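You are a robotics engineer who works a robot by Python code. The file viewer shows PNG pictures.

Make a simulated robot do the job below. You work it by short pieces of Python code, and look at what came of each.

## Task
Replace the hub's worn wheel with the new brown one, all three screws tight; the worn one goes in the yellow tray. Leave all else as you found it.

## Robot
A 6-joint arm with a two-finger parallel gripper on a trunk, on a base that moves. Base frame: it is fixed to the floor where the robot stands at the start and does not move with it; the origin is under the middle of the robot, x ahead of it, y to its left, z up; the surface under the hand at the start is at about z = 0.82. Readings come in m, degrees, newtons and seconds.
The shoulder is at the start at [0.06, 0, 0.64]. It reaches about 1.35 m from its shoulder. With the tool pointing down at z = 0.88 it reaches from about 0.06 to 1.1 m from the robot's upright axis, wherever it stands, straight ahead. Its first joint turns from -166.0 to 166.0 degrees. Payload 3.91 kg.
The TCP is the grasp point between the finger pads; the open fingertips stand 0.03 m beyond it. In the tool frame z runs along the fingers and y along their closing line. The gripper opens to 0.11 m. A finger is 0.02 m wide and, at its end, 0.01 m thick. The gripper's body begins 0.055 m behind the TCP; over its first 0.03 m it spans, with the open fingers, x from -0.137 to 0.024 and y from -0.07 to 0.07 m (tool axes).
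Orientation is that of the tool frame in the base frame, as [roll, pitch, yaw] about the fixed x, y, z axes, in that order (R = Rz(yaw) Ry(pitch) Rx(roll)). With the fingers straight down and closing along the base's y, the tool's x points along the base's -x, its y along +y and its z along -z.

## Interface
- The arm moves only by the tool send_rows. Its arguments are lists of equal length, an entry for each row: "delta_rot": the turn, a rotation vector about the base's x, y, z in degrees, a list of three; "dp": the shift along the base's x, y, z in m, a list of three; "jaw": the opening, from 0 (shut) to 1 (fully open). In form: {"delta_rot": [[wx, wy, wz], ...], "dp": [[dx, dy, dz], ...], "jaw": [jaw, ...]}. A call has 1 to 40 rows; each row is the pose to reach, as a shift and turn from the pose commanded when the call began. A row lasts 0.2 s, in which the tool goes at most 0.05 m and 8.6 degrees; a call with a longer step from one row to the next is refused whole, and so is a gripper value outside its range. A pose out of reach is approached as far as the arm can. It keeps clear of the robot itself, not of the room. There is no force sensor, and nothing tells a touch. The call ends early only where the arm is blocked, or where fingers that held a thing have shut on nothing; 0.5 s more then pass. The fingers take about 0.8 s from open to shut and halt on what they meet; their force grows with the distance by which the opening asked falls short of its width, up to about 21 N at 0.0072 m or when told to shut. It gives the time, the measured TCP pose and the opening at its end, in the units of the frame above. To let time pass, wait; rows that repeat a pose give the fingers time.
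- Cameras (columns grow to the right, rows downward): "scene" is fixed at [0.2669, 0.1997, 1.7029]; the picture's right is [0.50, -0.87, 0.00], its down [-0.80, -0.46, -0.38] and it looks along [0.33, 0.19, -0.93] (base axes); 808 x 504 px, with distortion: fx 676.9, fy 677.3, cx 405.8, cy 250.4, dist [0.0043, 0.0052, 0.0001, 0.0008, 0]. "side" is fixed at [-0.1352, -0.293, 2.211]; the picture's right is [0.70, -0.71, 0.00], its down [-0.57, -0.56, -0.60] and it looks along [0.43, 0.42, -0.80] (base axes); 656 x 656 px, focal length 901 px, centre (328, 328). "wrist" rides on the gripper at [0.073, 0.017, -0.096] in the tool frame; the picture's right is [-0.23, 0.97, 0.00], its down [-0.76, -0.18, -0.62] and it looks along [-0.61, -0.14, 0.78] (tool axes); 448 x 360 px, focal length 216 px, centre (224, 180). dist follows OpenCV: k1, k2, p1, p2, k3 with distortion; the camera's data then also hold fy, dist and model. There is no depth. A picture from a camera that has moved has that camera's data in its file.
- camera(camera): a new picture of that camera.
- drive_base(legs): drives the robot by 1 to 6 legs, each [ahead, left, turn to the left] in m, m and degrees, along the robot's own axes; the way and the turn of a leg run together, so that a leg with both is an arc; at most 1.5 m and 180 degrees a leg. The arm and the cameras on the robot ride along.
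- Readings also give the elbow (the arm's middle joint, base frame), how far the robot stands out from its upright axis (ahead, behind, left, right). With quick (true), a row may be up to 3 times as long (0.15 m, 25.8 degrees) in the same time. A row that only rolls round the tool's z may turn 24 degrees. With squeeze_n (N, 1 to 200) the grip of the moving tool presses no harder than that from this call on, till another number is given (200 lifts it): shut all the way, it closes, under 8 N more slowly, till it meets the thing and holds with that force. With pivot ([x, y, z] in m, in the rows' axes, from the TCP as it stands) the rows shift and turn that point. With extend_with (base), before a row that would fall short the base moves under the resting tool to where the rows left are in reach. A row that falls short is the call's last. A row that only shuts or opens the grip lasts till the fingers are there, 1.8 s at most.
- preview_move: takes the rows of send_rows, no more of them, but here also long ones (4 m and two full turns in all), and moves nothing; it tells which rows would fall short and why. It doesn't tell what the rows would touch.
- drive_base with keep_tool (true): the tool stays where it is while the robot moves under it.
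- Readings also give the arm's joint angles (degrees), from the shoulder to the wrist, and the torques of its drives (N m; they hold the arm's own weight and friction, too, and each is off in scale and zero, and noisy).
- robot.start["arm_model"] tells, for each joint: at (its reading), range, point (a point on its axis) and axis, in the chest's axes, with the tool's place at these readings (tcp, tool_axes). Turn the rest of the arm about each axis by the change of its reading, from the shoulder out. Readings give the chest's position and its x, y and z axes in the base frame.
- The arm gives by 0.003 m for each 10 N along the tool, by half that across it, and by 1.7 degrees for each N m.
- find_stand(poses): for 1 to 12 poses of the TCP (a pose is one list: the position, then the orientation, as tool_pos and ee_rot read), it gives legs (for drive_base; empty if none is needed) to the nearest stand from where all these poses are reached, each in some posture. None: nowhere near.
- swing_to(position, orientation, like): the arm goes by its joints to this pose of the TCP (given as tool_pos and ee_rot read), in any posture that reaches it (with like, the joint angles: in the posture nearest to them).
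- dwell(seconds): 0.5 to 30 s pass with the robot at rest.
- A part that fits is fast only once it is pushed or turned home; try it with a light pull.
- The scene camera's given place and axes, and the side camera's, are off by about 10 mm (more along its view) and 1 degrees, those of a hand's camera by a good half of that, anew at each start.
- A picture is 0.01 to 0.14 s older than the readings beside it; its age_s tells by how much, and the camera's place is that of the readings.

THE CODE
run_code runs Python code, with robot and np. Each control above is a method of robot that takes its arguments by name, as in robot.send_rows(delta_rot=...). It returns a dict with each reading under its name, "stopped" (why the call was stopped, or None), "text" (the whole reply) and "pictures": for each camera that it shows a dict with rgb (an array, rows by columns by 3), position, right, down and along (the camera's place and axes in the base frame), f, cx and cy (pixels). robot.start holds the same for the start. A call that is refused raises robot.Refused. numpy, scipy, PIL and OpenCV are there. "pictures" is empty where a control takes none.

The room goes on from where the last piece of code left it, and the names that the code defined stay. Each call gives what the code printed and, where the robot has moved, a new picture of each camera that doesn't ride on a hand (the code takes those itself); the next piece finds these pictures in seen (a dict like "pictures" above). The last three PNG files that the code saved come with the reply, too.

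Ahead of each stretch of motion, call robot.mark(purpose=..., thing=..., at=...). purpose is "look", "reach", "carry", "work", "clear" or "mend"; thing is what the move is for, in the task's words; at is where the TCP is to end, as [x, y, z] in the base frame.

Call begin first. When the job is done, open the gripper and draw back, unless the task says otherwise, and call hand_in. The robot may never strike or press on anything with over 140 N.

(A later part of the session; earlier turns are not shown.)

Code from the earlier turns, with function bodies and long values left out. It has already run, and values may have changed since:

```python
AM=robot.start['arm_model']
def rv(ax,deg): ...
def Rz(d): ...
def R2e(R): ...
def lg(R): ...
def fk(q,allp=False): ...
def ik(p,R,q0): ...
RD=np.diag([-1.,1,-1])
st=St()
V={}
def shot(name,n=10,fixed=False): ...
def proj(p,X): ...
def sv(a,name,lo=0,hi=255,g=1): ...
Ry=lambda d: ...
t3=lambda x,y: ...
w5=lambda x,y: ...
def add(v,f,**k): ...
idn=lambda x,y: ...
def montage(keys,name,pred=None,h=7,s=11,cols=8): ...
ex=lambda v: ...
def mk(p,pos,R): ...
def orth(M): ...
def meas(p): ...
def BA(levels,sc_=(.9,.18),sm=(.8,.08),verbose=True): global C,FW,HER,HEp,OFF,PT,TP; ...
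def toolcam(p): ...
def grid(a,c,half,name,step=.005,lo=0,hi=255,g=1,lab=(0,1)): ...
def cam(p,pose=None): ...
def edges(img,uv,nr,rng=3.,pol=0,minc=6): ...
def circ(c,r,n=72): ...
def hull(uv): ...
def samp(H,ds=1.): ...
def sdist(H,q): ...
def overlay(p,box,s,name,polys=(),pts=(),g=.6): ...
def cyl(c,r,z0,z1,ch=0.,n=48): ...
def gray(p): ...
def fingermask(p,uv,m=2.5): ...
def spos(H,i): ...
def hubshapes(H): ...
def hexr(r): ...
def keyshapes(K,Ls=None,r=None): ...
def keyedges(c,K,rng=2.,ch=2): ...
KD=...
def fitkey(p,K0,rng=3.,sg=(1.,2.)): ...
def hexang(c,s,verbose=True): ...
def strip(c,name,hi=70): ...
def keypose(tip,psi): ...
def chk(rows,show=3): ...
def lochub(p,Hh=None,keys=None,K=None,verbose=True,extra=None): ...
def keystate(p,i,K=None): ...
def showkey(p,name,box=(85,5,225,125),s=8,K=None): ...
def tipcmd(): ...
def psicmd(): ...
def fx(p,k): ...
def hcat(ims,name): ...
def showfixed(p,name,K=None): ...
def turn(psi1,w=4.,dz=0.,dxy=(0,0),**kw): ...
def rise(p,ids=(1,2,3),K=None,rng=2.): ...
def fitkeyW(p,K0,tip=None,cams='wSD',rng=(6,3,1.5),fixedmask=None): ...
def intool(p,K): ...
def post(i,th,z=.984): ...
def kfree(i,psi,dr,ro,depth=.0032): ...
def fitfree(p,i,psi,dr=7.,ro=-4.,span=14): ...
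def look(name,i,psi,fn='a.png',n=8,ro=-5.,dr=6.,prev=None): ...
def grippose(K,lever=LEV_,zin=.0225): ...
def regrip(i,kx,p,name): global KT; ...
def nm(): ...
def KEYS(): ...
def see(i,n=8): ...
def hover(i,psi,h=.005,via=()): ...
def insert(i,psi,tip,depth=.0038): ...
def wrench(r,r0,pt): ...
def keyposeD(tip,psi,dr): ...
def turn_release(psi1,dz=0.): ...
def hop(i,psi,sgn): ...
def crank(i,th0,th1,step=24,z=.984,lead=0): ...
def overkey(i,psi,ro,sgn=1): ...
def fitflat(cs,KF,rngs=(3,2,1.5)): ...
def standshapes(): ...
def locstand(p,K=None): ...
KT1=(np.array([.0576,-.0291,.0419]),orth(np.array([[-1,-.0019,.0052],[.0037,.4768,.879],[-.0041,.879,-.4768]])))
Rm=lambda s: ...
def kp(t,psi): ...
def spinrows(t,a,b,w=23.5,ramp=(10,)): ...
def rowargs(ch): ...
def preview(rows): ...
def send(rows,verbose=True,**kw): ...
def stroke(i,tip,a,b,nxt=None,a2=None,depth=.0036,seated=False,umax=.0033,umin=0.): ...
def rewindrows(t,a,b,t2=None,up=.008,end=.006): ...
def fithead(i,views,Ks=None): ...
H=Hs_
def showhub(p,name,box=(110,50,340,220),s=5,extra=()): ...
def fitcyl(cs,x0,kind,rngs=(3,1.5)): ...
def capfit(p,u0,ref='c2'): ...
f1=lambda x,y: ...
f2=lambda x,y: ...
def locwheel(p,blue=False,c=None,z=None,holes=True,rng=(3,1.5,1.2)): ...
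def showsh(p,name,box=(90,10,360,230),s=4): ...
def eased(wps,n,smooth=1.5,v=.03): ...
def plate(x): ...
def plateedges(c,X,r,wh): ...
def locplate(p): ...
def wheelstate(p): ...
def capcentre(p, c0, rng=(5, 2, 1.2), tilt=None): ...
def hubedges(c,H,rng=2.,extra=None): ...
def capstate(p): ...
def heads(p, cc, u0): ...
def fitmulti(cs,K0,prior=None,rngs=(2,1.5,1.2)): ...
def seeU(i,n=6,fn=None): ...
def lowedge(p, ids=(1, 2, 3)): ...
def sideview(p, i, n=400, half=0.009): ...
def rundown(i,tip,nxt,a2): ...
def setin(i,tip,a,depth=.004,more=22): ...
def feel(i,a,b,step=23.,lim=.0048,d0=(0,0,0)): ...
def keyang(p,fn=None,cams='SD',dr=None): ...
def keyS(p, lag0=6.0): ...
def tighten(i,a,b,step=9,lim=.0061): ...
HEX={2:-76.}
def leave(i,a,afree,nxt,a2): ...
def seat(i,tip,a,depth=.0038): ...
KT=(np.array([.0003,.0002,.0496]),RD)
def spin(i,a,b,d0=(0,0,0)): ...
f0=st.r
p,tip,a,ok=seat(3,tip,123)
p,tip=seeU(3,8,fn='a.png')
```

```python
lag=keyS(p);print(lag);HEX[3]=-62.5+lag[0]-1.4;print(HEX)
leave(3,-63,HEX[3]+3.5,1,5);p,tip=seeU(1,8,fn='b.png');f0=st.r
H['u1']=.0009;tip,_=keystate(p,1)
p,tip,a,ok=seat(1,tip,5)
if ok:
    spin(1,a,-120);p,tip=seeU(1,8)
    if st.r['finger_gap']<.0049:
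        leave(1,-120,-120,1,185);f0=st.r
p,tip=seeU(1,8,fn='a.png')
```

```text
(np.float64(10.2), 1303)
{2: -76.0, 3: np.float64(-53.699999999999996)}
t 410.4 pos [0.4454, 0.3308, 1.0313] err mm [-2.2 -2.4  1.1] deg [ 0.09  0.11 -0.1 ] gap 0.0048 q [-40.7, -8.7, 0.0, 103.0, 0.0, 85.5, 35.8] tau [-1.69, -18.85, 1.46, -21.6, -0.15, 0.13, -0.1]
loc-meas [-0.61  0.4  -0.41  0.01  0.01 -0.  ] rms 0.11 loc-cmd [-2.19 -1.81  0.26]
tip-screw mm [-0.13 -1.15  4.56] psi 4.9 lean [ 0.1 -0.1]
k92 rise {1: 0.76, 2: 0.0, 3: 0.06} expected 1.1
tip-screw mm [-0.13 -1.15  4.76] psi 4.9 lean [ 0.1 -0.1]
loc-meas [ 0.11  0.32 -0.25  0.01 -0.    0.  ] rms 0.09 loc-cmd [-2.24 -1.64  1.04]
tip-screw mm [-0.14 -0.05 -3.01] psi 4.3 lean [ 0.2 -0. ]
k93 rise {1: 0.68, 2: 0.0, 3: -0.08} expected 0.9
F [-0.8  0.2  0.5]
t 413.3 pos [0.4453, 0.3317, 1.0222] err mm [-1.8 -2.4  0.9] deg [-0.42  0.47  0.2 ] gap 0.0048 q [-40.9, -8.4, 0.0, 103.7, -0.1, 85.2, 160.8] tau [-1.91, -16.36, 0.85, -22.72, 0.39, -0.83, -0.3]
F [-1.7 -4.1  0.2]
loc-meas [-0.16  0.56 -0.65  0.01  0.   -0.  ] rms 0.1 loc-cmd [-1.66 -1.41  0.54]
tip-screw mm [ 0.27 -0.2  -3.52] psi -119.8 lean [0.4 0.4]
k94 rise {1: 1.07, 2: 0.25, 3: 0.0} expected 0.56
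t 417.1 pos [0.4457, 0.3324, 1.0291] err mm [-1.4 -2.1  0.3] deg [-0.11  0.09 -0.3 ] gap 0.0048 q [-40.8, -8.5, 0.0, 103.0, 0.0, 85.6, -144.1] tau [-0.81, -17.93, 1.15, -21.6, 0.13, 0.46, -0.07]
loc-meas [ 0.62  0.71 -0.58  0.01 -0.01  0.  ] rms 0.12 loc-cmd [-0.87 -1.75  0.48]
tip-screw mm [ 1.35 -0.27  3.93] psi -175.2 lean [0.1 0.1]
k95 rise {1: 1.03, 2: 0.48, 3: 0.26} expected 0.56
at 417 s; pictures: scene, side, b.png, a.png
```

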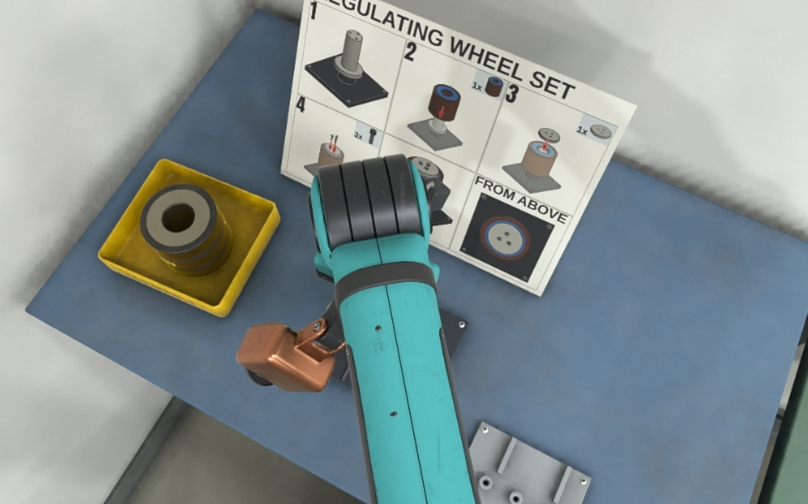

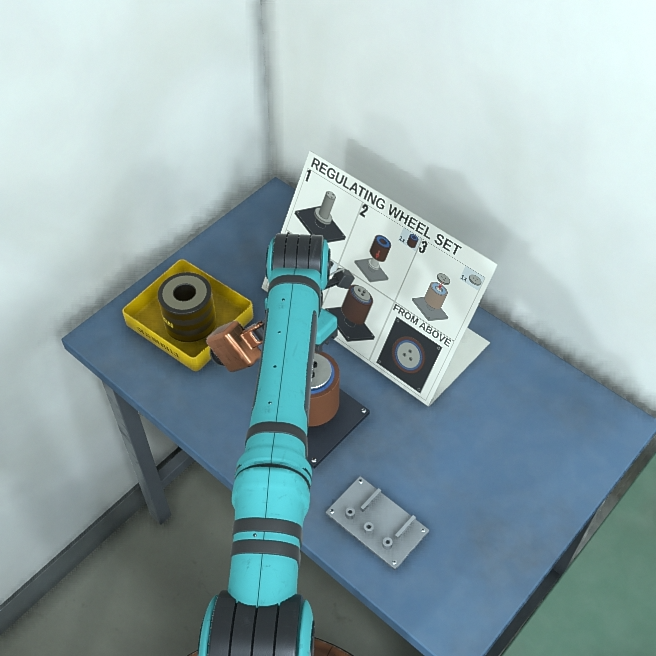

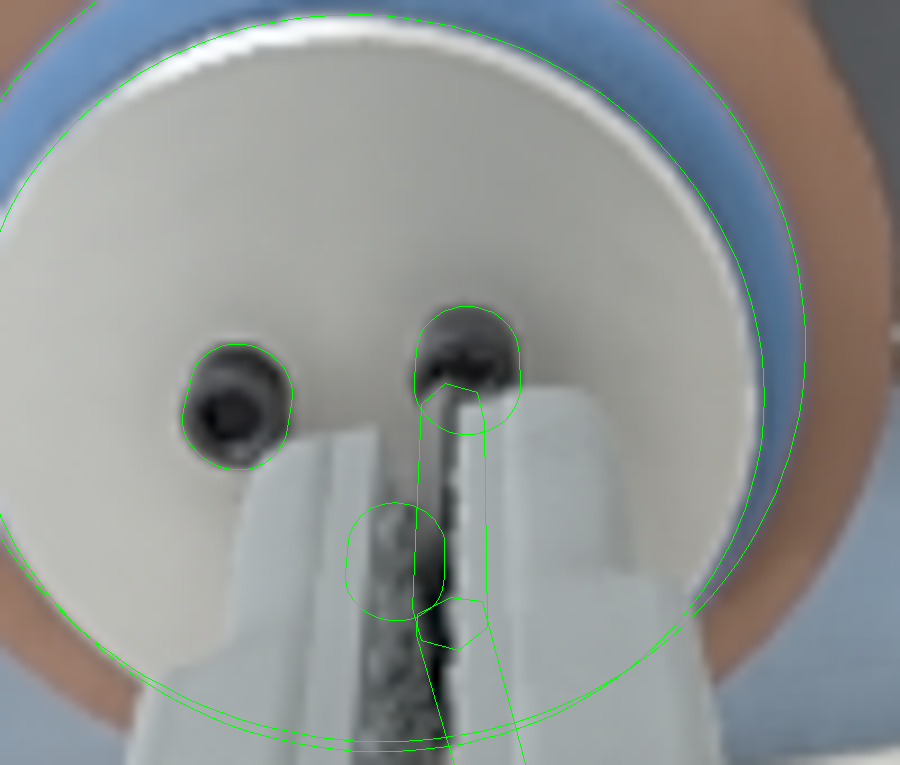

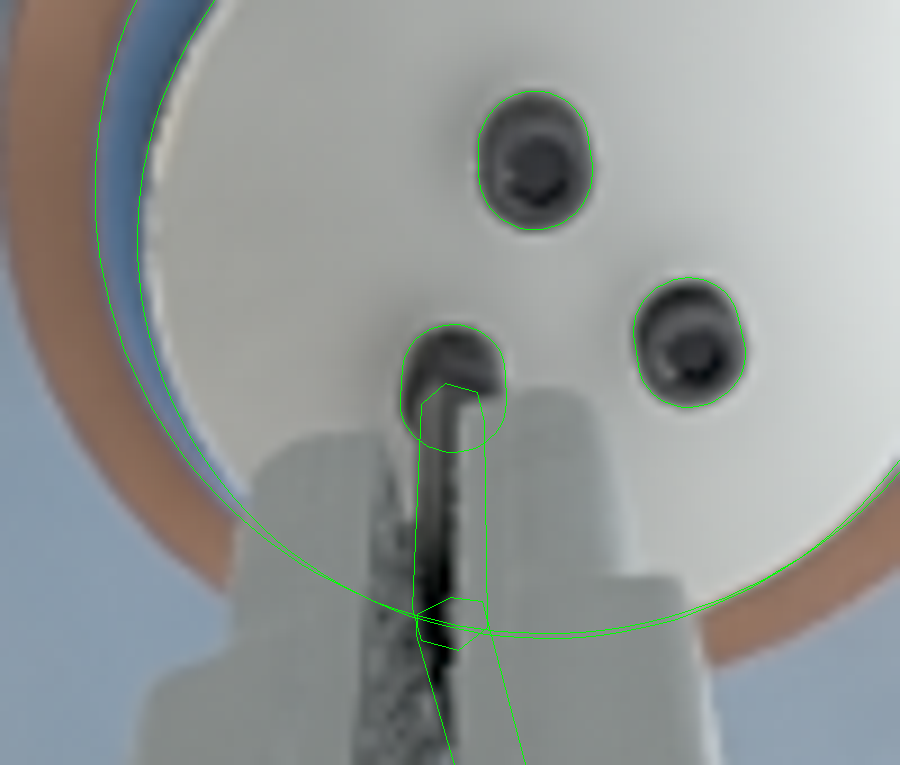

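```python
p,tip,a,ok=seat(1,tip,185,depth=.0042)
if ok:
    spin(1,a,75)
    if st.r['finger_gap']<.0050: x,hit=feel(1,75,-120,step=24.5,lim=.00495)
p,tip=seeU(1,8,fn='a.png');print(keyS(p))
```

```text
loc-meas [ 0.69  0.8  -0.71  0.02 -0.01  0.  ] rms 0.14 loc-cmd [-1.27 -1.54  0.96]
tip-screw mm [-0.15 -0.22 -3.72] psi -176.0 lean [-0.2  0.4]
k96 rise {1: 0.87, 2: 0.35, 3: 0.45} expected 0.56
F [ 4.2 -1.7  2.7]
t 420.2 pos [0.4443, 0.3315, 1.0218] err mm [-2.1 -3.1  1.4] deg [ 0.36 -0.2  -0.1 ] gap 0.0048 q [-40.9, -8.7, 0.0, 104.1, 0.1, 84.2, -34.0] tau [-2.87, -16.98, 0.65, -19.65, 0.2, 0.78, -0.22]
F [1.3 0.4 2.9]
psi 51 gap 0.0048 tau7 -0.2 yaw err -0.23 z 1.0215 F [-1.2 -1.5  3.3]
psi 26 gap 0.0048 tau7 -0.22 yaw err -0.25 z 1.0215 F [ 1.2 -0.1  3.7]
psi 2 gap 0.0048 tau7 -0.26 yaw err -0.37 z 1.0214 F [1.2 0.6 3.3]
psi -22 gap 0.0048 tau7 -0.22 yaw err -0.1 z 1.021 F [ 4.6 -0.6  3. ]
psi -47 gap 0.0048 tau7 -0.26 yaw err -0.12 z 1.021 F [ 2.6 -1.9  3.4]
psi -71 gap 0.0048 tau7 0.04 yaw err 0.15 z 1.021 F [2.1 1.1 4. ]
psi -96 gap 0.0081 tau7 0.11 yaw err 0.33 z 1.022 F [6.2 3.9 3.9]
loc-meas [ 0.08  0.8  -0.69  0.01 -0.    0.  ] rms 0.11 loc-cmd [0.68 0.75 1.11]
tip-screw mm [ 1.64  2.15 -3.79] psi -95.2 lean [-0.1  0.3]
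k97 rise {1: 0.0, 2: 0.71, 3: 0.0} expected 0.0
(np.float64(5.6), 123)
at 427 s; pictures: scene, side, a.png
```

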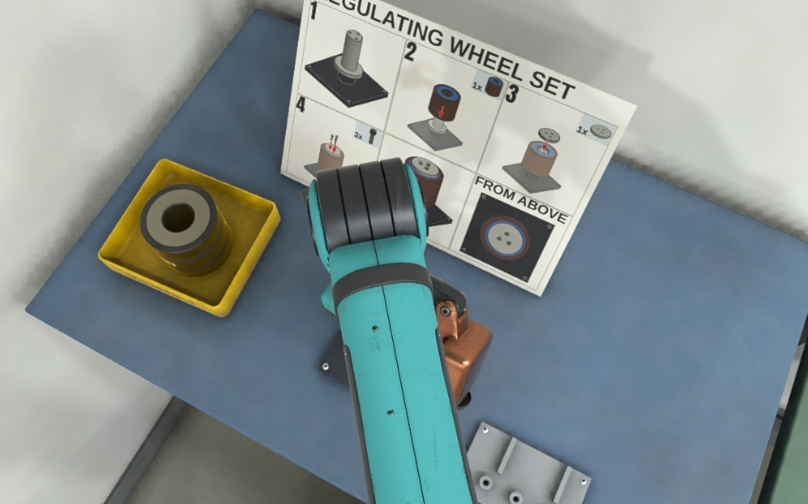

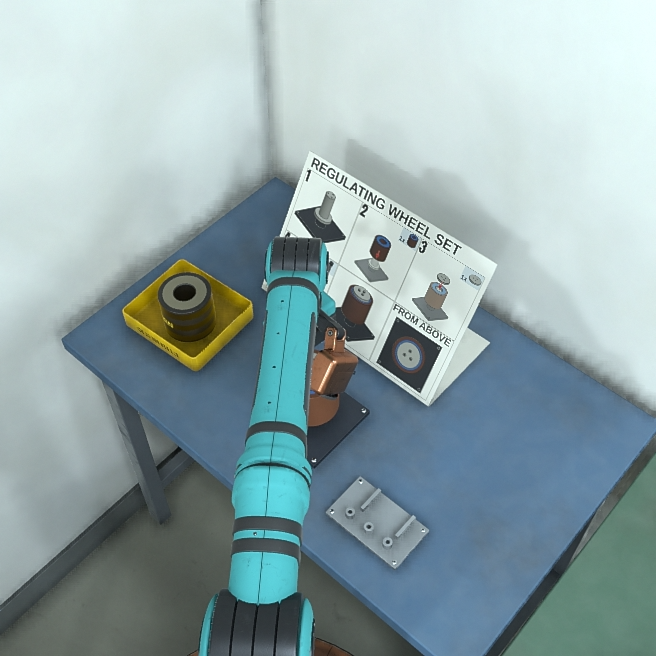

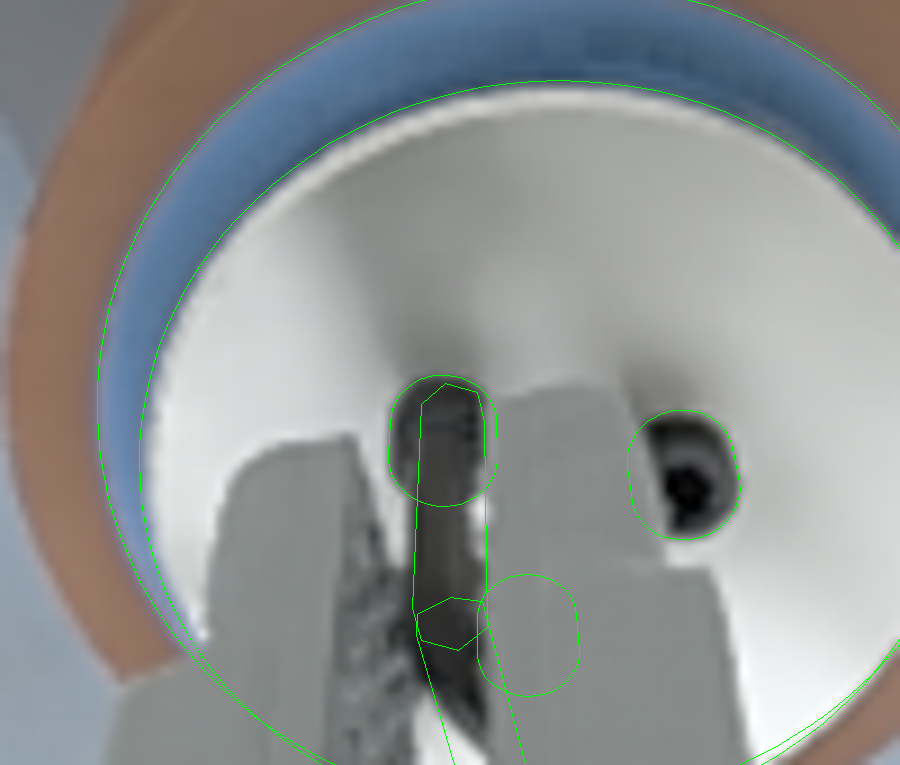

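```python
t=tipcmd()+[.0003,.0006,0]
robot.mark(purpose='work',thing='hex key',at=st.p.tolist())
send([kp(t,-89),kp(t,-81),kp(t,-75)])
p,tip=seeU(1,8,fn='a.png');print(keyS(p),wrench(st.r,f0,tip));keyang(p,'b.png')
print(AM['range'])
for k in('k1','k3','k4','k5','k6','k9'): print(k,V[k]['q'],V[k]['tp'],R2e(V[k]['tR']).round())
def kpT(tip,psi,K=None,dr=0,ro=0):
    K=K or KT1;R=Rz(psi)@Ry(dr)@rv([1,0,0],ro)@K[1].T;return np.array(tip)-R@K[0],R
q=np.array(V['k3']['q'])
for ps in range(-57,-140,-8):
    P_,R_=kpT(spos(H,1)-[0,0,.0035],ps);q=ik(P_,R_,q);print(ps,q.round(),np.linalg.norm(fk(q)[0]-P_).round(4))
```

```text
t 428.5 pos [0.4446, 0.3343, 1.0206] err mm [-1.7 -0.3  0.7] deg [ 0.14  0.24 -0.1 ] gap 0.005 q [-40.8, -8.5, 0.0, 103.9, 0.3, 84.7, 116.0] tau [1.52, -17.31, 1.27, -18.73, -1.56, 0.34, 0.03]
loc-meas [-0.3   0.63 -0.31  0.01  0.01 -0.  ] rms 0.1 loc-cmd [-1.99 -0.36  0.97]
tip-screw mm [-1.03  2.01 -3.93] psi -75.1 lean [ 0.3 -0.2]
k98 rise {1: 0.0, 2: 0.41, 3: 0.0} expected 0.0
(np.float64(8.4), 338) [-4.4036  4.6795  4.5832]
key lag,droop [1.11 6.86] psi -74.0 [8, 11]
[[-164.0, 164.0], [-84.0, 118.0], [0.0, 0.0], [2.0, 147.0], [-164.0, 164.0], [-115.0, 115.0], [-172.0, 172.0]]
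k1 [-31.5, -30.1, 0.0, 129.2, 4.7, 19.4, 84.9] [0.46   0.2502 1.0362] [118.  -0. 123.]
k3 [-32.9, -30.4, 0.0, 131.4, -4.7, 17.4, 95.7] [0.4549 0.2491 1.017 ] [118.  -0. 121.]
k4 [-23.6, -27.6, 0.0, 129.8, 48.5, 26.5, 33.8] [0.4699 0.2547 1.0183] [118.  -0. 136.]
k5 [-14.0, -8.9, 0.0, 116.0, 63.8, 78.7, -13.1] [0.5061 0.2971 1.0174] [ 118.   -0. -170.]
k6 [-24.1, 5.9, 0.0, 100.3, 49.1, 112.2, -33.8] [0.4941 0.3512 1.0173] [ 118.   -1. -119.]
k9 [-24.8, 5.3, 0.0, 101.4, 49.3, 111.3, -33.8] [0.4844 0.3559 1.013 ] [ 118.   -1. -119.]
-57 [-35. -29.   0. 131.  -6.  17.  97.] 0.0
-65 [-41. -29.   0. 131. -38.  22. 134.] 0.0
-73 [-46. -29.   0. 131. -54.  32. 155.] 0.0
-81 [-52. -28.   0. 130. -61.  43. 167.] 0.0
-89 [-56. -26.   0. 129. -64.  53. 175.] 0.0
-97 [-60. -24.   0. 128. -65.  63. 182.] 0.0
-105 [-62. -21.   0. 126. -64.  72. 188.] 0.0
-113 [-64. -18.   0. 124. -63.  80. 193.] 0.0
-121 [-65. -15.   0. 122. -61.  87. 197.] 0.0
-129 [-65. -12.   0. 119. -59.  94. 202.] 0.0
-137 [-65.  -9.   0. 117. -56. 100. 206.] 0.0
at 429 s; pictures: scene, side, a.png, b.png
```

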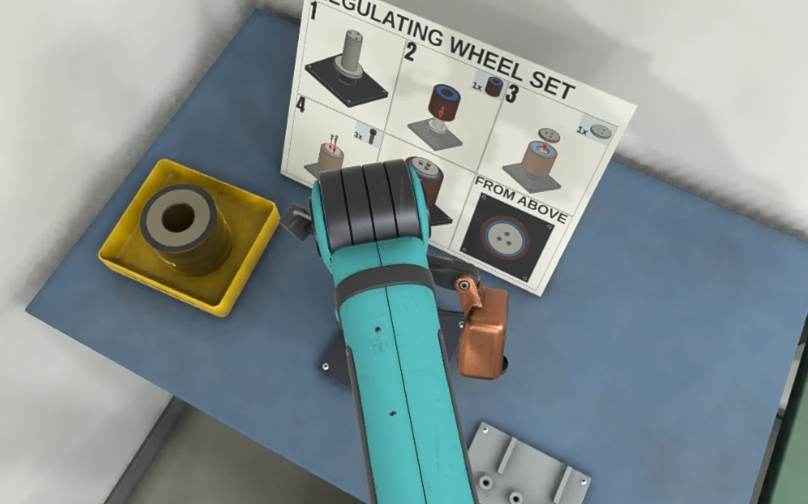

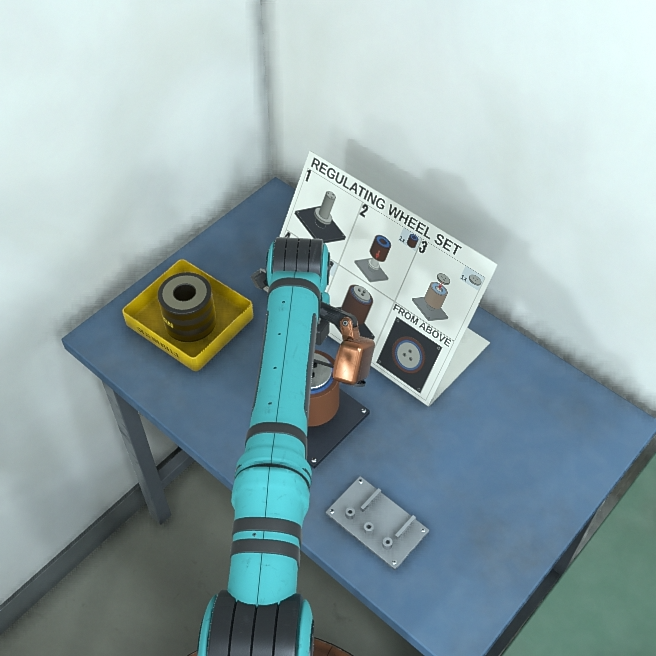

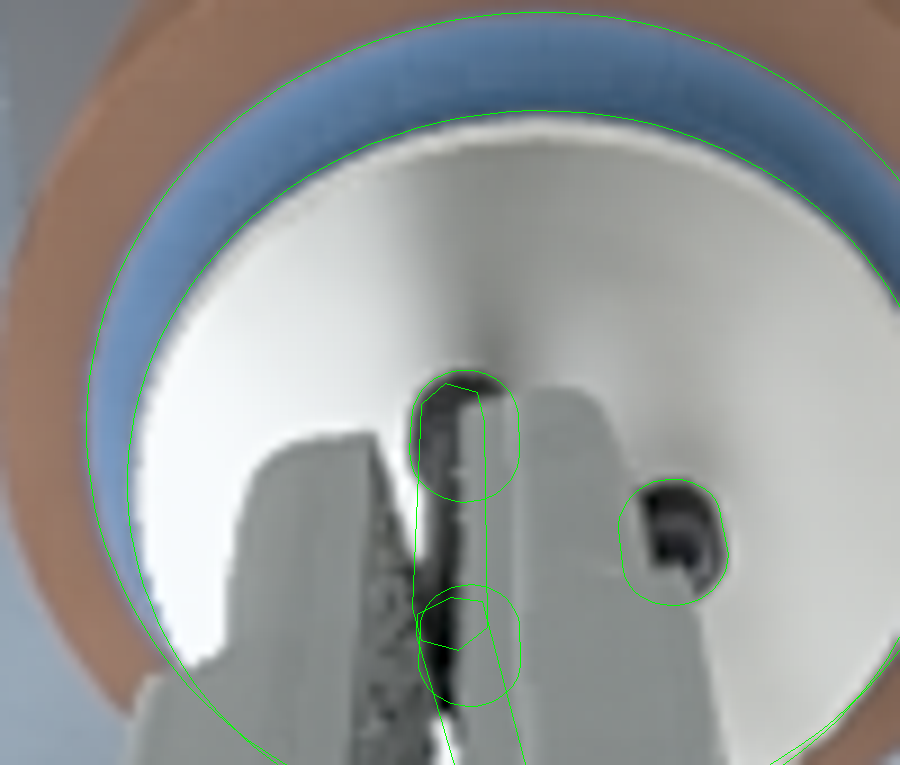

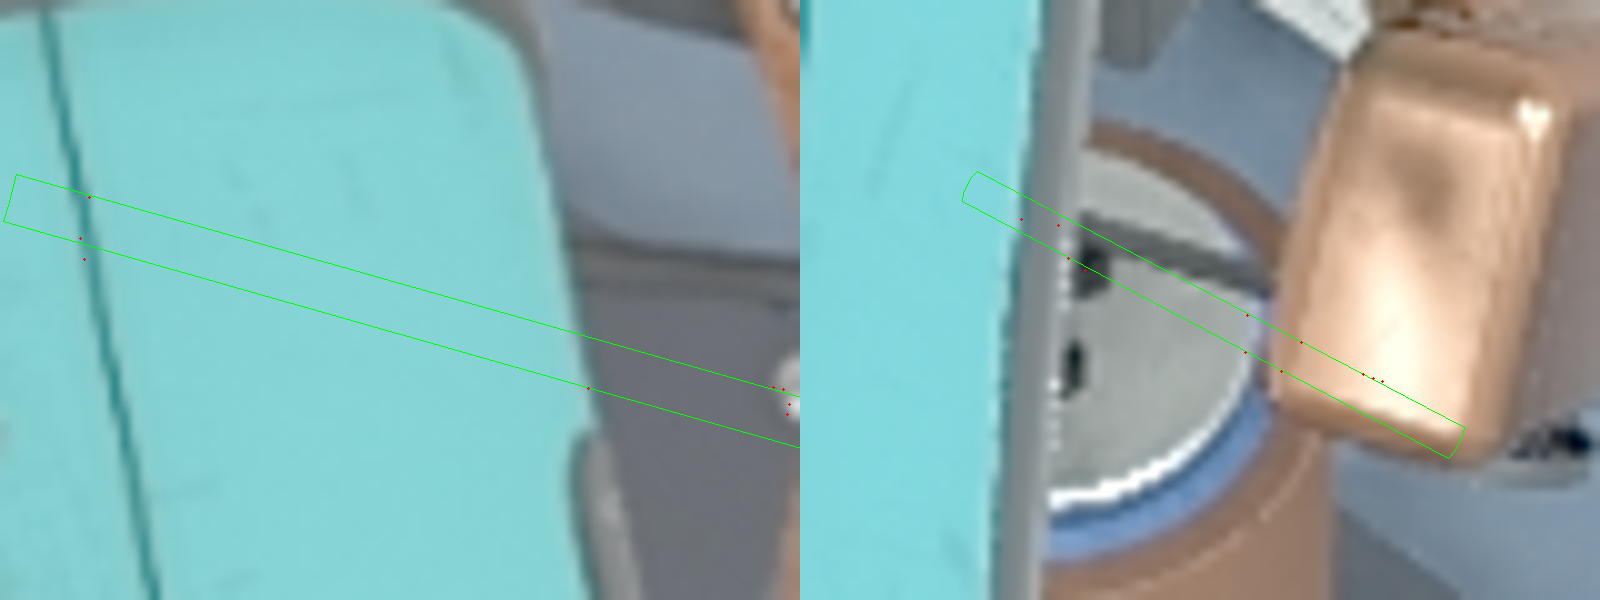

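```python
KTs=KT;a_,B_=p['loc'];Kg=kfree(1,-66,0,0,depth=.0039);KT=intool(p,Kg)
keyang(p,'b.png',cams='SD');keyang(p,cams='D',dr=0.)
print(KT)
hcat([overlay(cam(p),(190,100,260,215),9,None,[hull(proj(cam(p),X)) for X in keyshapes(Kg).values()]),overlay(cam(p),(190,100,260,215),9,None,[])],'a.png')
```

```text
key lag,droop [2.12 8.27] psi -63.9 [29, 41]
key lag,droop [-2.84  0.  ] psi -68.8 [39]
(array([-0.0019,  0.0007,  0.0496]), array([[-0.9873,  0.1585,  0.0041],
       [ 0.1585,  0.9873, -0.0041],
       [-0.0047, -0.0034, -1.    ]]))
at 429 s; pictures: b.png, a.png
```

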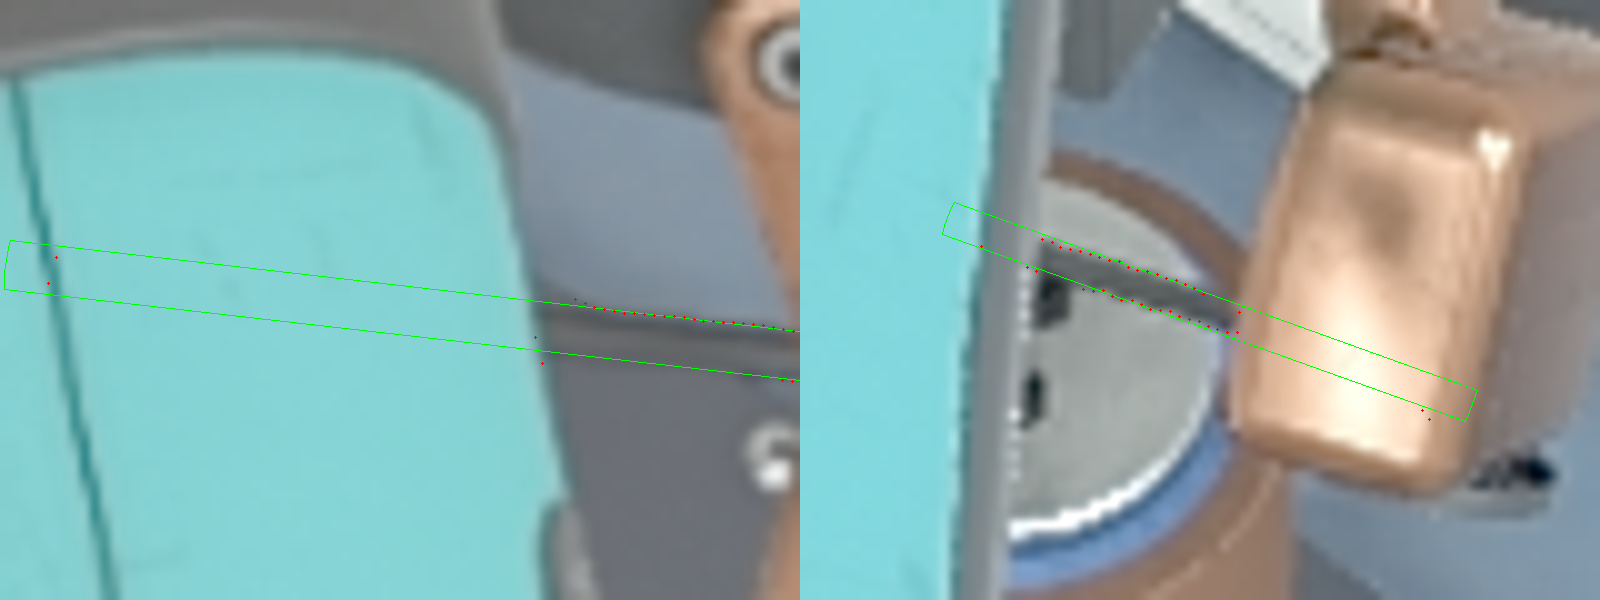

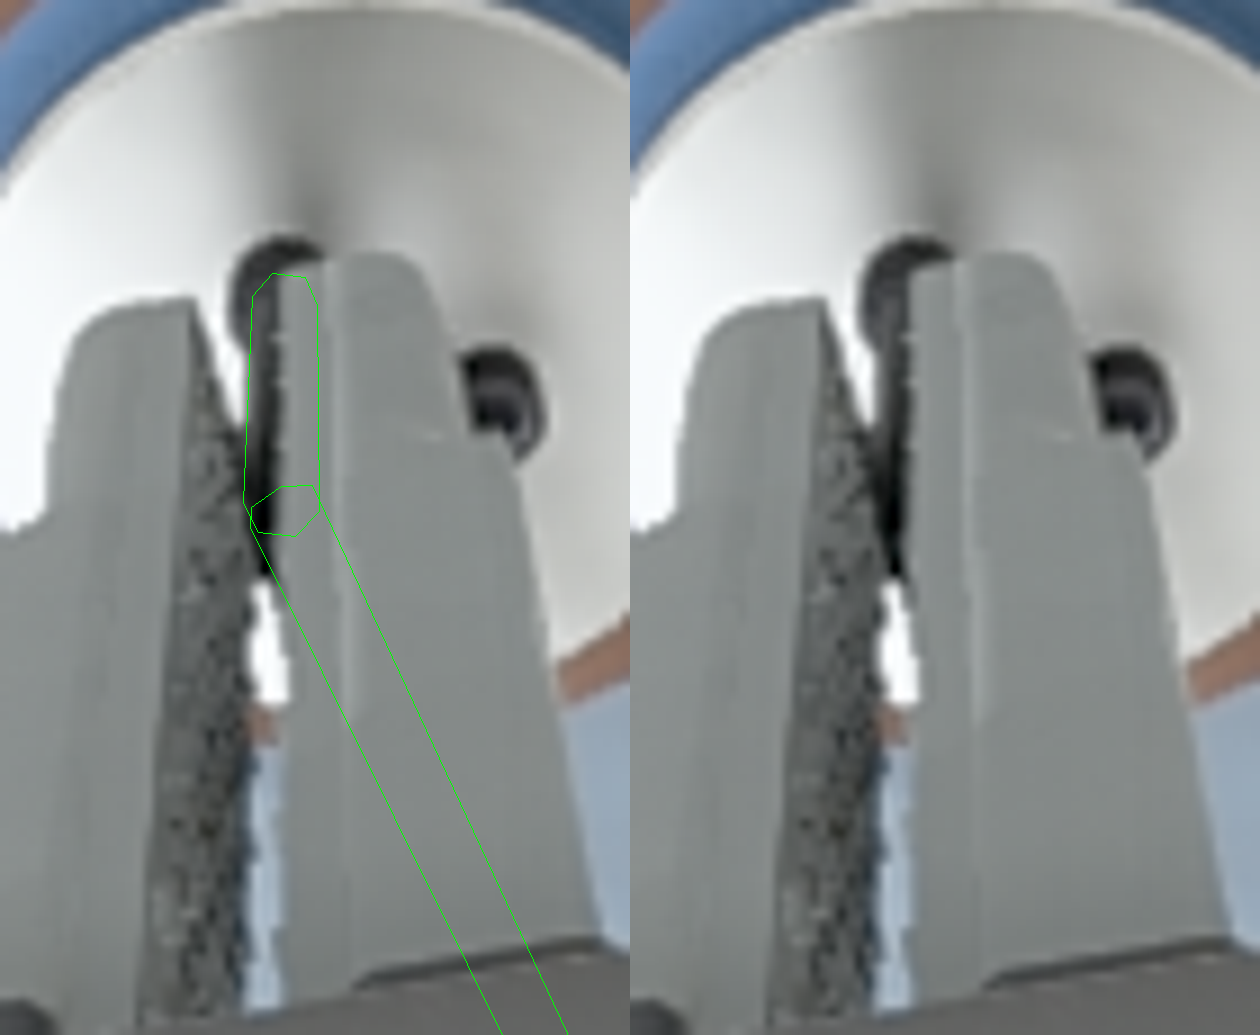

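```python
HEX[1]=-67.
KT=(KT[0].copy(),RD);t=tipcmd()
rows=[(*keyposeD(t+np.array([-.0007,.0007,.0005])*s,-75+10*s,4*s),0) for s in(.4,.8,1)]
robot.mark(purpose='clear',thing='hex key',at=(rows[-1][0]+[0,0,.034]).tolist())
send(rows);print(wrench(st.r,f0,t))
send([(st.p,st.R,.1),(st.p,st.R,.2),(st.p-st.R[:,2]*.006,st.R,.2),(st.p-st.R[:,2]*.02,st.R,.2),(st.p-st.R[:,2]*.032,st.R,.2)])
p=shot(nm(),8,fixed=True);lochub(p,K=intool(p,kfree(1,-65,7,0)),keys=['label']);kx=fitfree(p,1,-65,ro=0,span=20)
Kf=kfree(1,*kx);c=cam(p);ims=[overlay(c,(170,90,280,215),7,None,[hull(proj(c,X)) for X in keyshapes(Kf).values()])]
for k in 'SD':
    c=fx(p,k);uv=proj(c,keyshapes(Kf)['long']).mean(0).astype(int);ims.append(overlay(c,(uv[0]-25,uv[1]-30,uv[0]+45,uv[1]+30),7,None,[hull(proj(c,keyshapes(Kf)['long']))]))
hcat(ims,'a.png')
```

```text
t 429.7 pos [0.4444, 0.3306, 1.022] err mm [-2.4 -1.4  1.6] deg [ 0.22 -0.01 -0.31] gap 0.0045 q [-39.1, -9.1, 0.0, 104.4, 4.0, 83.5, 104.0] tau [0.23, -16.77, 0.87, -20.77, -1.04, 0.57, -0.19]
[-2.4308  3.5254  1.5699]
t 431.6 pos [0.4473, 0.3286, 1.0504] err mm [-0.4 -1.3 -1.9] deg [-0.27 -0.13  0.1 ] gap 0.0217 q [-39.0, -8.9, 0.0, 101.1, 3.6, 86.8, 103.8] tau [-1.4, -17.4, 1.12, -21.5, -0.05, 0.32, -0.17]
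loc-meas [ 0.05  0.87 -0.92  0.01  0.    0.  ] rms 0.14 loc-cmd [-0.58 -0.11 -2.01]
free key psi,droop,roll [-58.8   5.8   3.1] score 1278 n [7, 51]
at 432 s; pictures: scene, side, a.png
```

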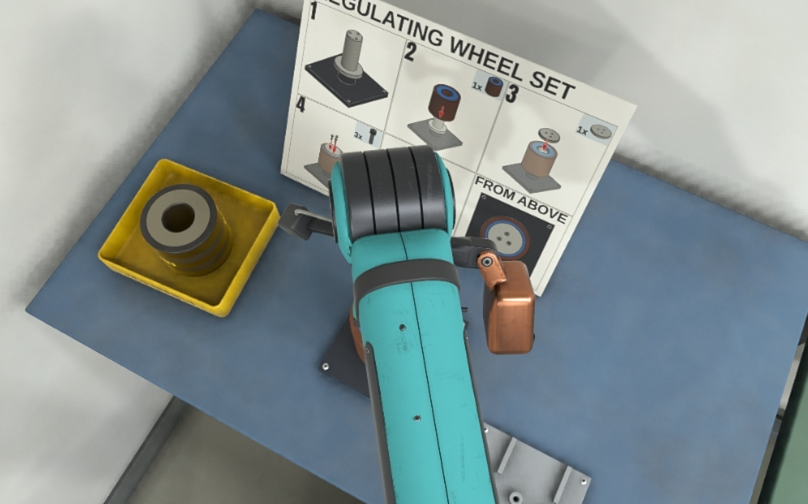

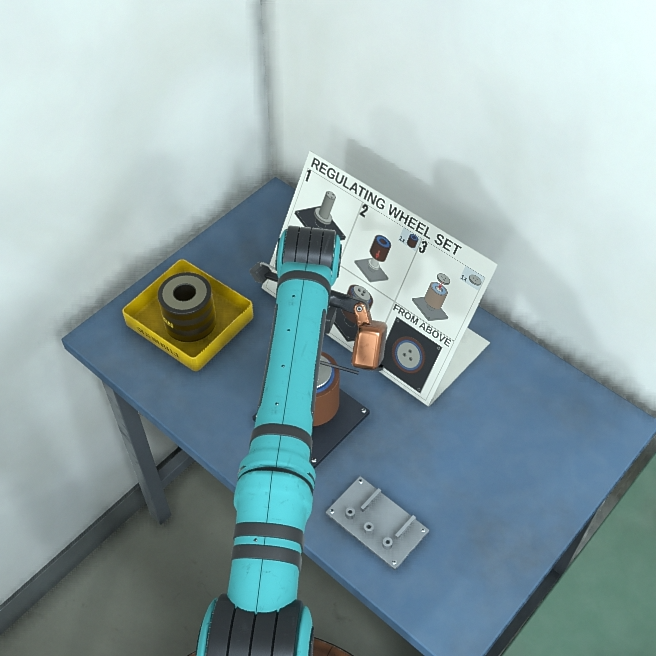

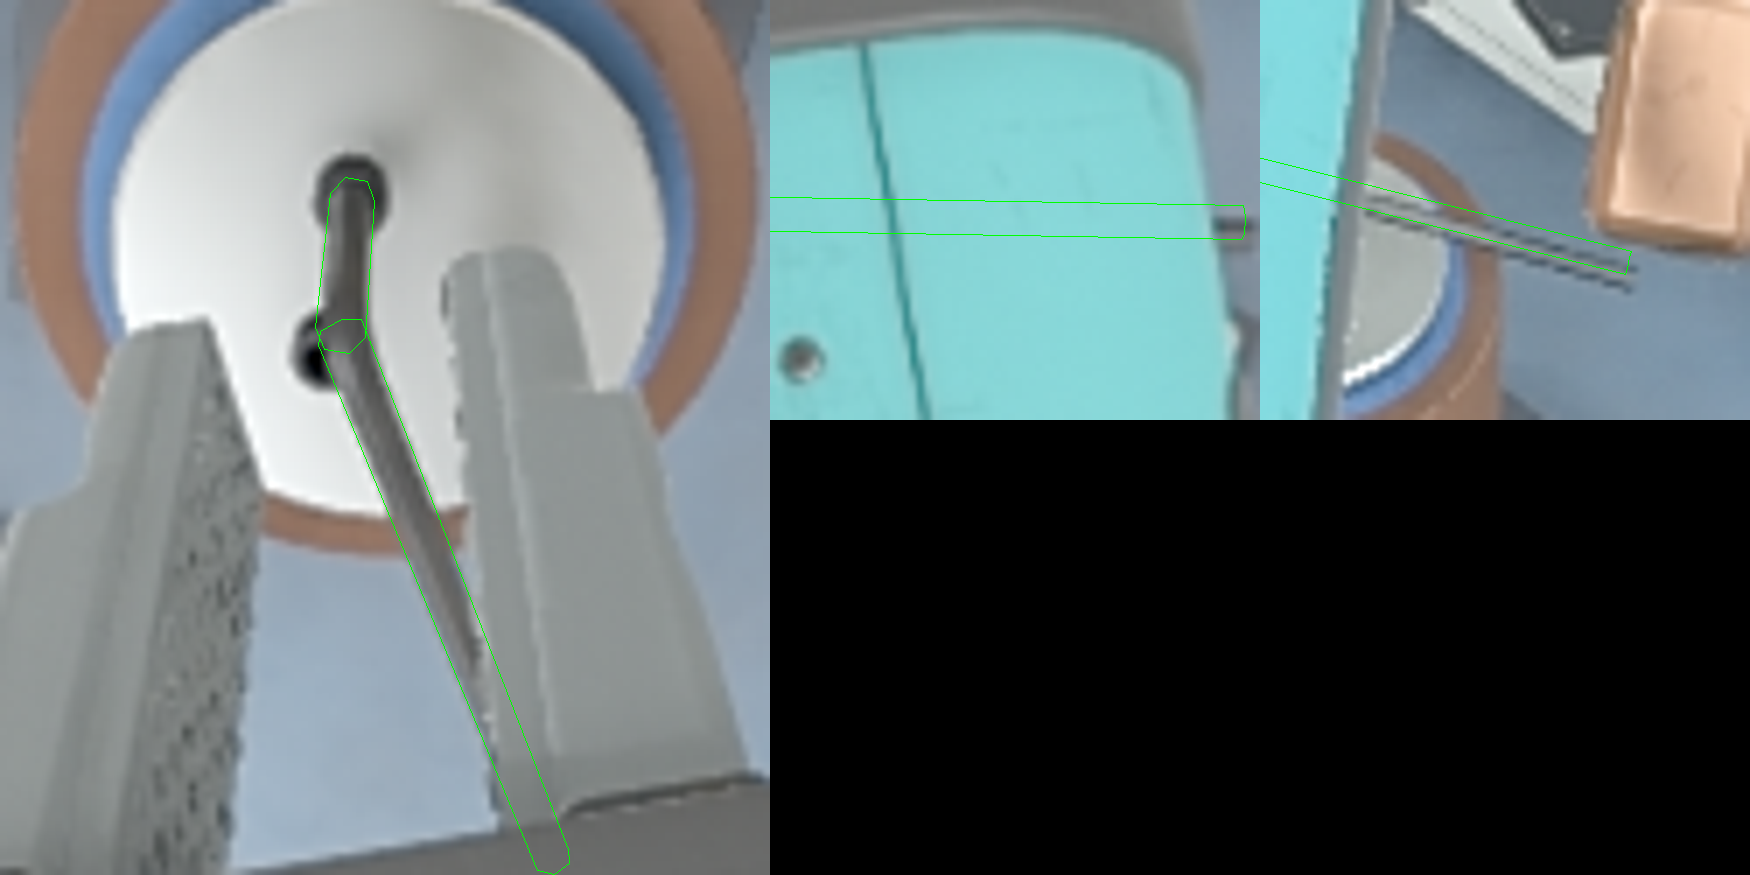

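```python
R3=np.array([[-1,0,0],[0,.5,np.sqrt(.75)],[0,np.sqrt(.75),-.5]]);KT3=(np.array([.0576,0,.025])-R3[:,2]*KD[0],R3)
Kf=kfree(1,-59,8,2,depth=.0038)
gR=Kf[1]@R3.T;gp=Kf[0]-gR@KT3[0];pre=gp-gR[:,2]*.024
print(gp,pre,R2e(gR))
rows=eased([(pre,gR,.2)],14,smooth=0,v=.02)
ok=chk(rows);G=Kf[0]+Kf[1]@[.0576,0,KD[0]]
# least distance of the fingers from the key on the way
kpts=np.vstack([Kf[0]+np.array([[x,0,KD[0]] for x in np.arange(0,.092,.003)])@Kf[1].T])
dm=[]
for P_,R_,j in rows:
    X=(kpts-P_)@R_;d=np.stack([np.clip(abs(X[:,0])-.01,0,None),np.clip(abs(abs(X[:,1])-(j*.055+.006))-.006,0,None),np.clip(X[:,2]-.031,0,None)],1);dm.append(np.linalg.norm(d,axis=1).min())
print(np.round(dm,3),max(np.linalg.norm(lg(a[1]@b[1].T)) for a,b in zip(rows[1:],rows[:-1])))
if ok and min(dm)>.012 and preview(rows):
    robot.mark(purpose='reach',thing='hex key',at=gp.tolist());send(rows)
    p=shot(nm(),8,fixed=True);lochub(p,K=intool(p,Kf),keys=['label','s2','s3']);kx=fitfree(p,1,-59,8,ro=2,span=10)
    Kf=kfree(1,*kx);c=cam(p);overlay(c,(70,0,330,240),4,'a.png',[hull(proj(c,X)) for X in list(keyshapes(Kf).values())+list(hubshapes(H).values())])
```

```text
[0.4578 0.2669 1.0077] [0.4404 0.2546 1.0188] [118.  -8. 121.]
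rows 14 min [-39. -32.   0. 102.   1.  17.  92.] max [-33.  -9.   0. 132.   7.  85. 104.] ok True
[0.019 0.018 0.017 0.015 0.013 0.013 0.014 0.015 0.016 0.017 0.019 0.02  0.02  0.021] 8.183740791589686
every row is in reach
t 435.7 pos [0.4392, 0.2516, 1.0199] err mm [-1.2 -3.   1.1] deg [-0.14  0.03 -0.19] gap 0.0217 q [-32.9, -31.9, 0.0, 132.2, 6.1, 17.5, 92.1] tau [-1.46, 6.03, 0.9, -23.82, -0.12, -1.09, -0.36]
loc-meas [-0.87  0.94 -1.09  0.03  0.03  0.  ] rms 0.18 loc-cmd [-2.31 -2.13  0.39]
free key psi,droop,roll [-59.1   7.9   4. ] score 894 n [30, 182]
at 436 s; pictures: scene, side, a.png
```

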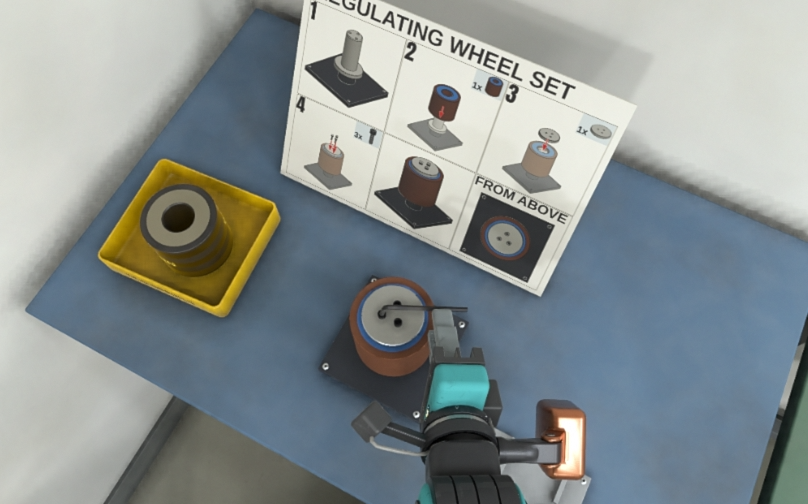

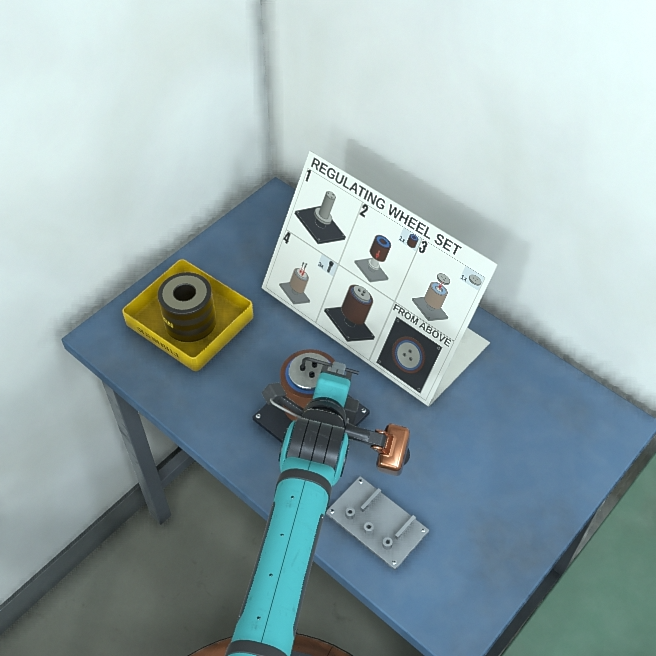

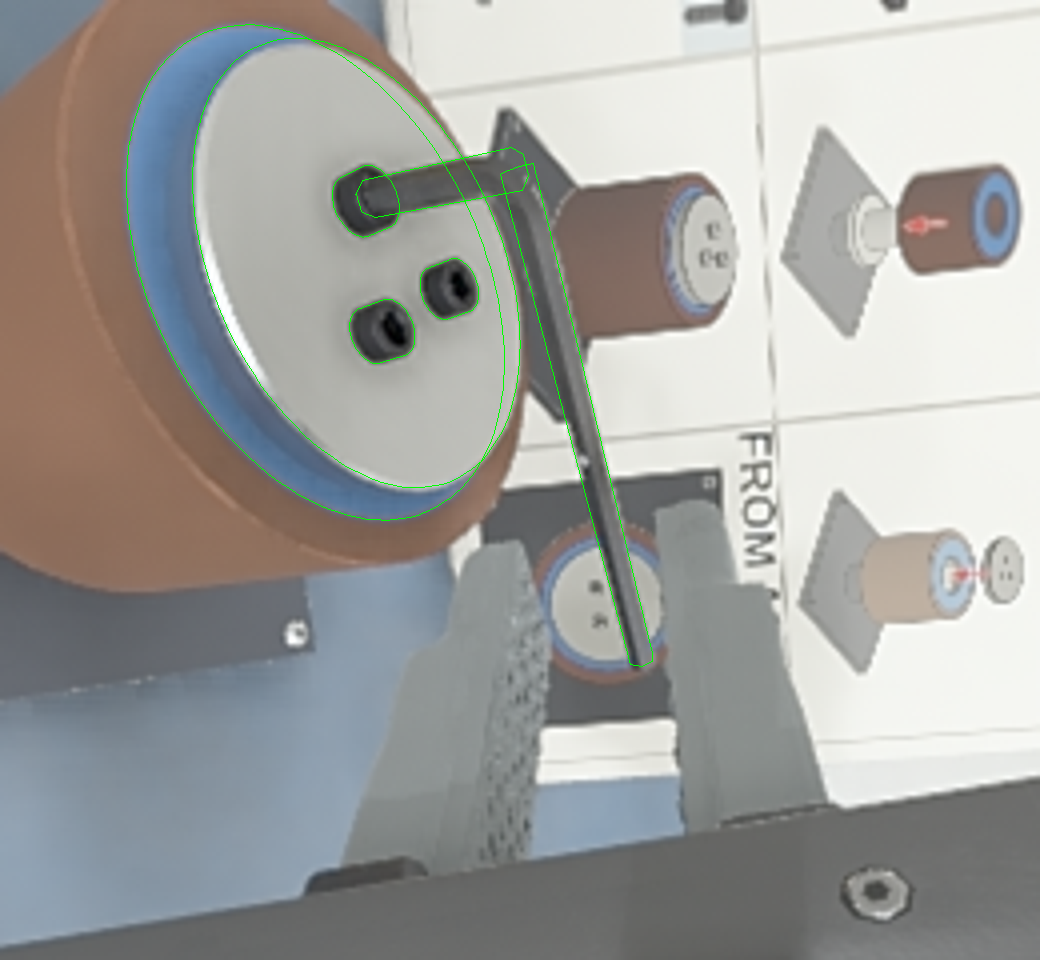

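```python
print(rise(p,K=intool(p,Kf)))
Kf=fitkeyW(p,Kf,tip=Kf[0],cams='w',rng=(2,1.5))
gR=Kf[1]@R3.T;gp=Kf[0]-gR@KT3[0];off=p['loc'][0]-p['cp']
robot.mark(purpose='reach',thing='hex key',at=gp.tolist())
send(eased([(gp-off,gR,.13)],4,smooth=0,v=.01))
def seeT(i,n=8,K=None):
    p=shot(nm(),n);lochub(p,K=K or KT,keys=['label']+['s%d'%k for k in(1,2,3) if k!=i]);return p
p=seeT(1,K=KT3);Kf=fitkeyW(p,Kf,tip=Kf[0],cams='w',rng=(2,1.5));a_,B_=p['loc'];g=B_.T@(Kf[0]+Kf[1]@[.0576,0,KD[0]]-a_)
d=B_@((g-[0,0,.025])*[0,1,1]);print(d)
if np.linalg.norm(d)<.004:
    send(([(st.p+d,st.R,.13)] if np.linalg.norm(d)>.0007 else [])+[(st.p+d,st.R,0)])
    p=seeT(1,K=KT3);KT,_=fitkey(p,KT3);tip,psi=keystate(p,1);print(lg(KT[1]@R3.T))
showkey(p,'a.png',box=(70,0,270,180),s=6)
```

```text
{1: np.float64(0.14), 2: np.float64(0.01), 3: np.float64(0.08)}
key psi -59.8 droop 7.4 roll -1.7 tip [0.4451 0.333  0.9698] grip pt in tool [0.0008 0.0007 0.0535]
t 437.1 pos [0.4603, 0.2686, 1.0074] err mm [-1.3 -1.8 -0.3] deg [-0.07 -0.05 -0.28] gap 0.0154 q [-33.8, -28.0, 0.0, 130.1, 1.5, 19.2, 96.9] tau [-1.61, 2.46, 0.92, -22.39, -0.01, -1.09, -0.4]
loc-meas [-0.07  0.5  -0.72  0.02  0.03  0.  ] rms 0.17 loc-cmd [-1.51 -0.66 -0.25]
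key psi -59.2 droop 8.0 roll -2.3 tip [0.445  0.3331 0.9692] grip pt in tool [-0.0009 -0.0006  0.0249]
[-0.0004 -0.0002 -0.0005]
t 437.7 pos [0.46, 0.2683, 1.0069] err mm [-1.1 -2.  -0.3] deg [ 0.14  0.19 -0.27] gap 0.0043 q [-33.7, -28.0, 0.0, 130.2, 2.0, 19.1, 96.5] tau [-0.87, 2.21, 1.14, -21.25, -0.32, -0.8, -0.48]
loc-meas [ 0.07  0.67 -0.76  0.02  0.01 -0.01] rms 0.15 loc-cmd [-1.2  -0.62 -0.36]
key fit [-1.1683 -0.5887  0.2262 -3.7254 -0.2556 -0.1265] rms 0.41 tip [ 0.0563 -0.0281  0.0438] grip [-0.0012 -0.0006  0.0252]
tip-screw mm [ 3.29  1.82 -7.52] psi -60.2 lean [ 1.9 -7.3]
[-3.7254 -0.2556 -0.1265]
at 438 s; pictures: scene, side, a.png
```

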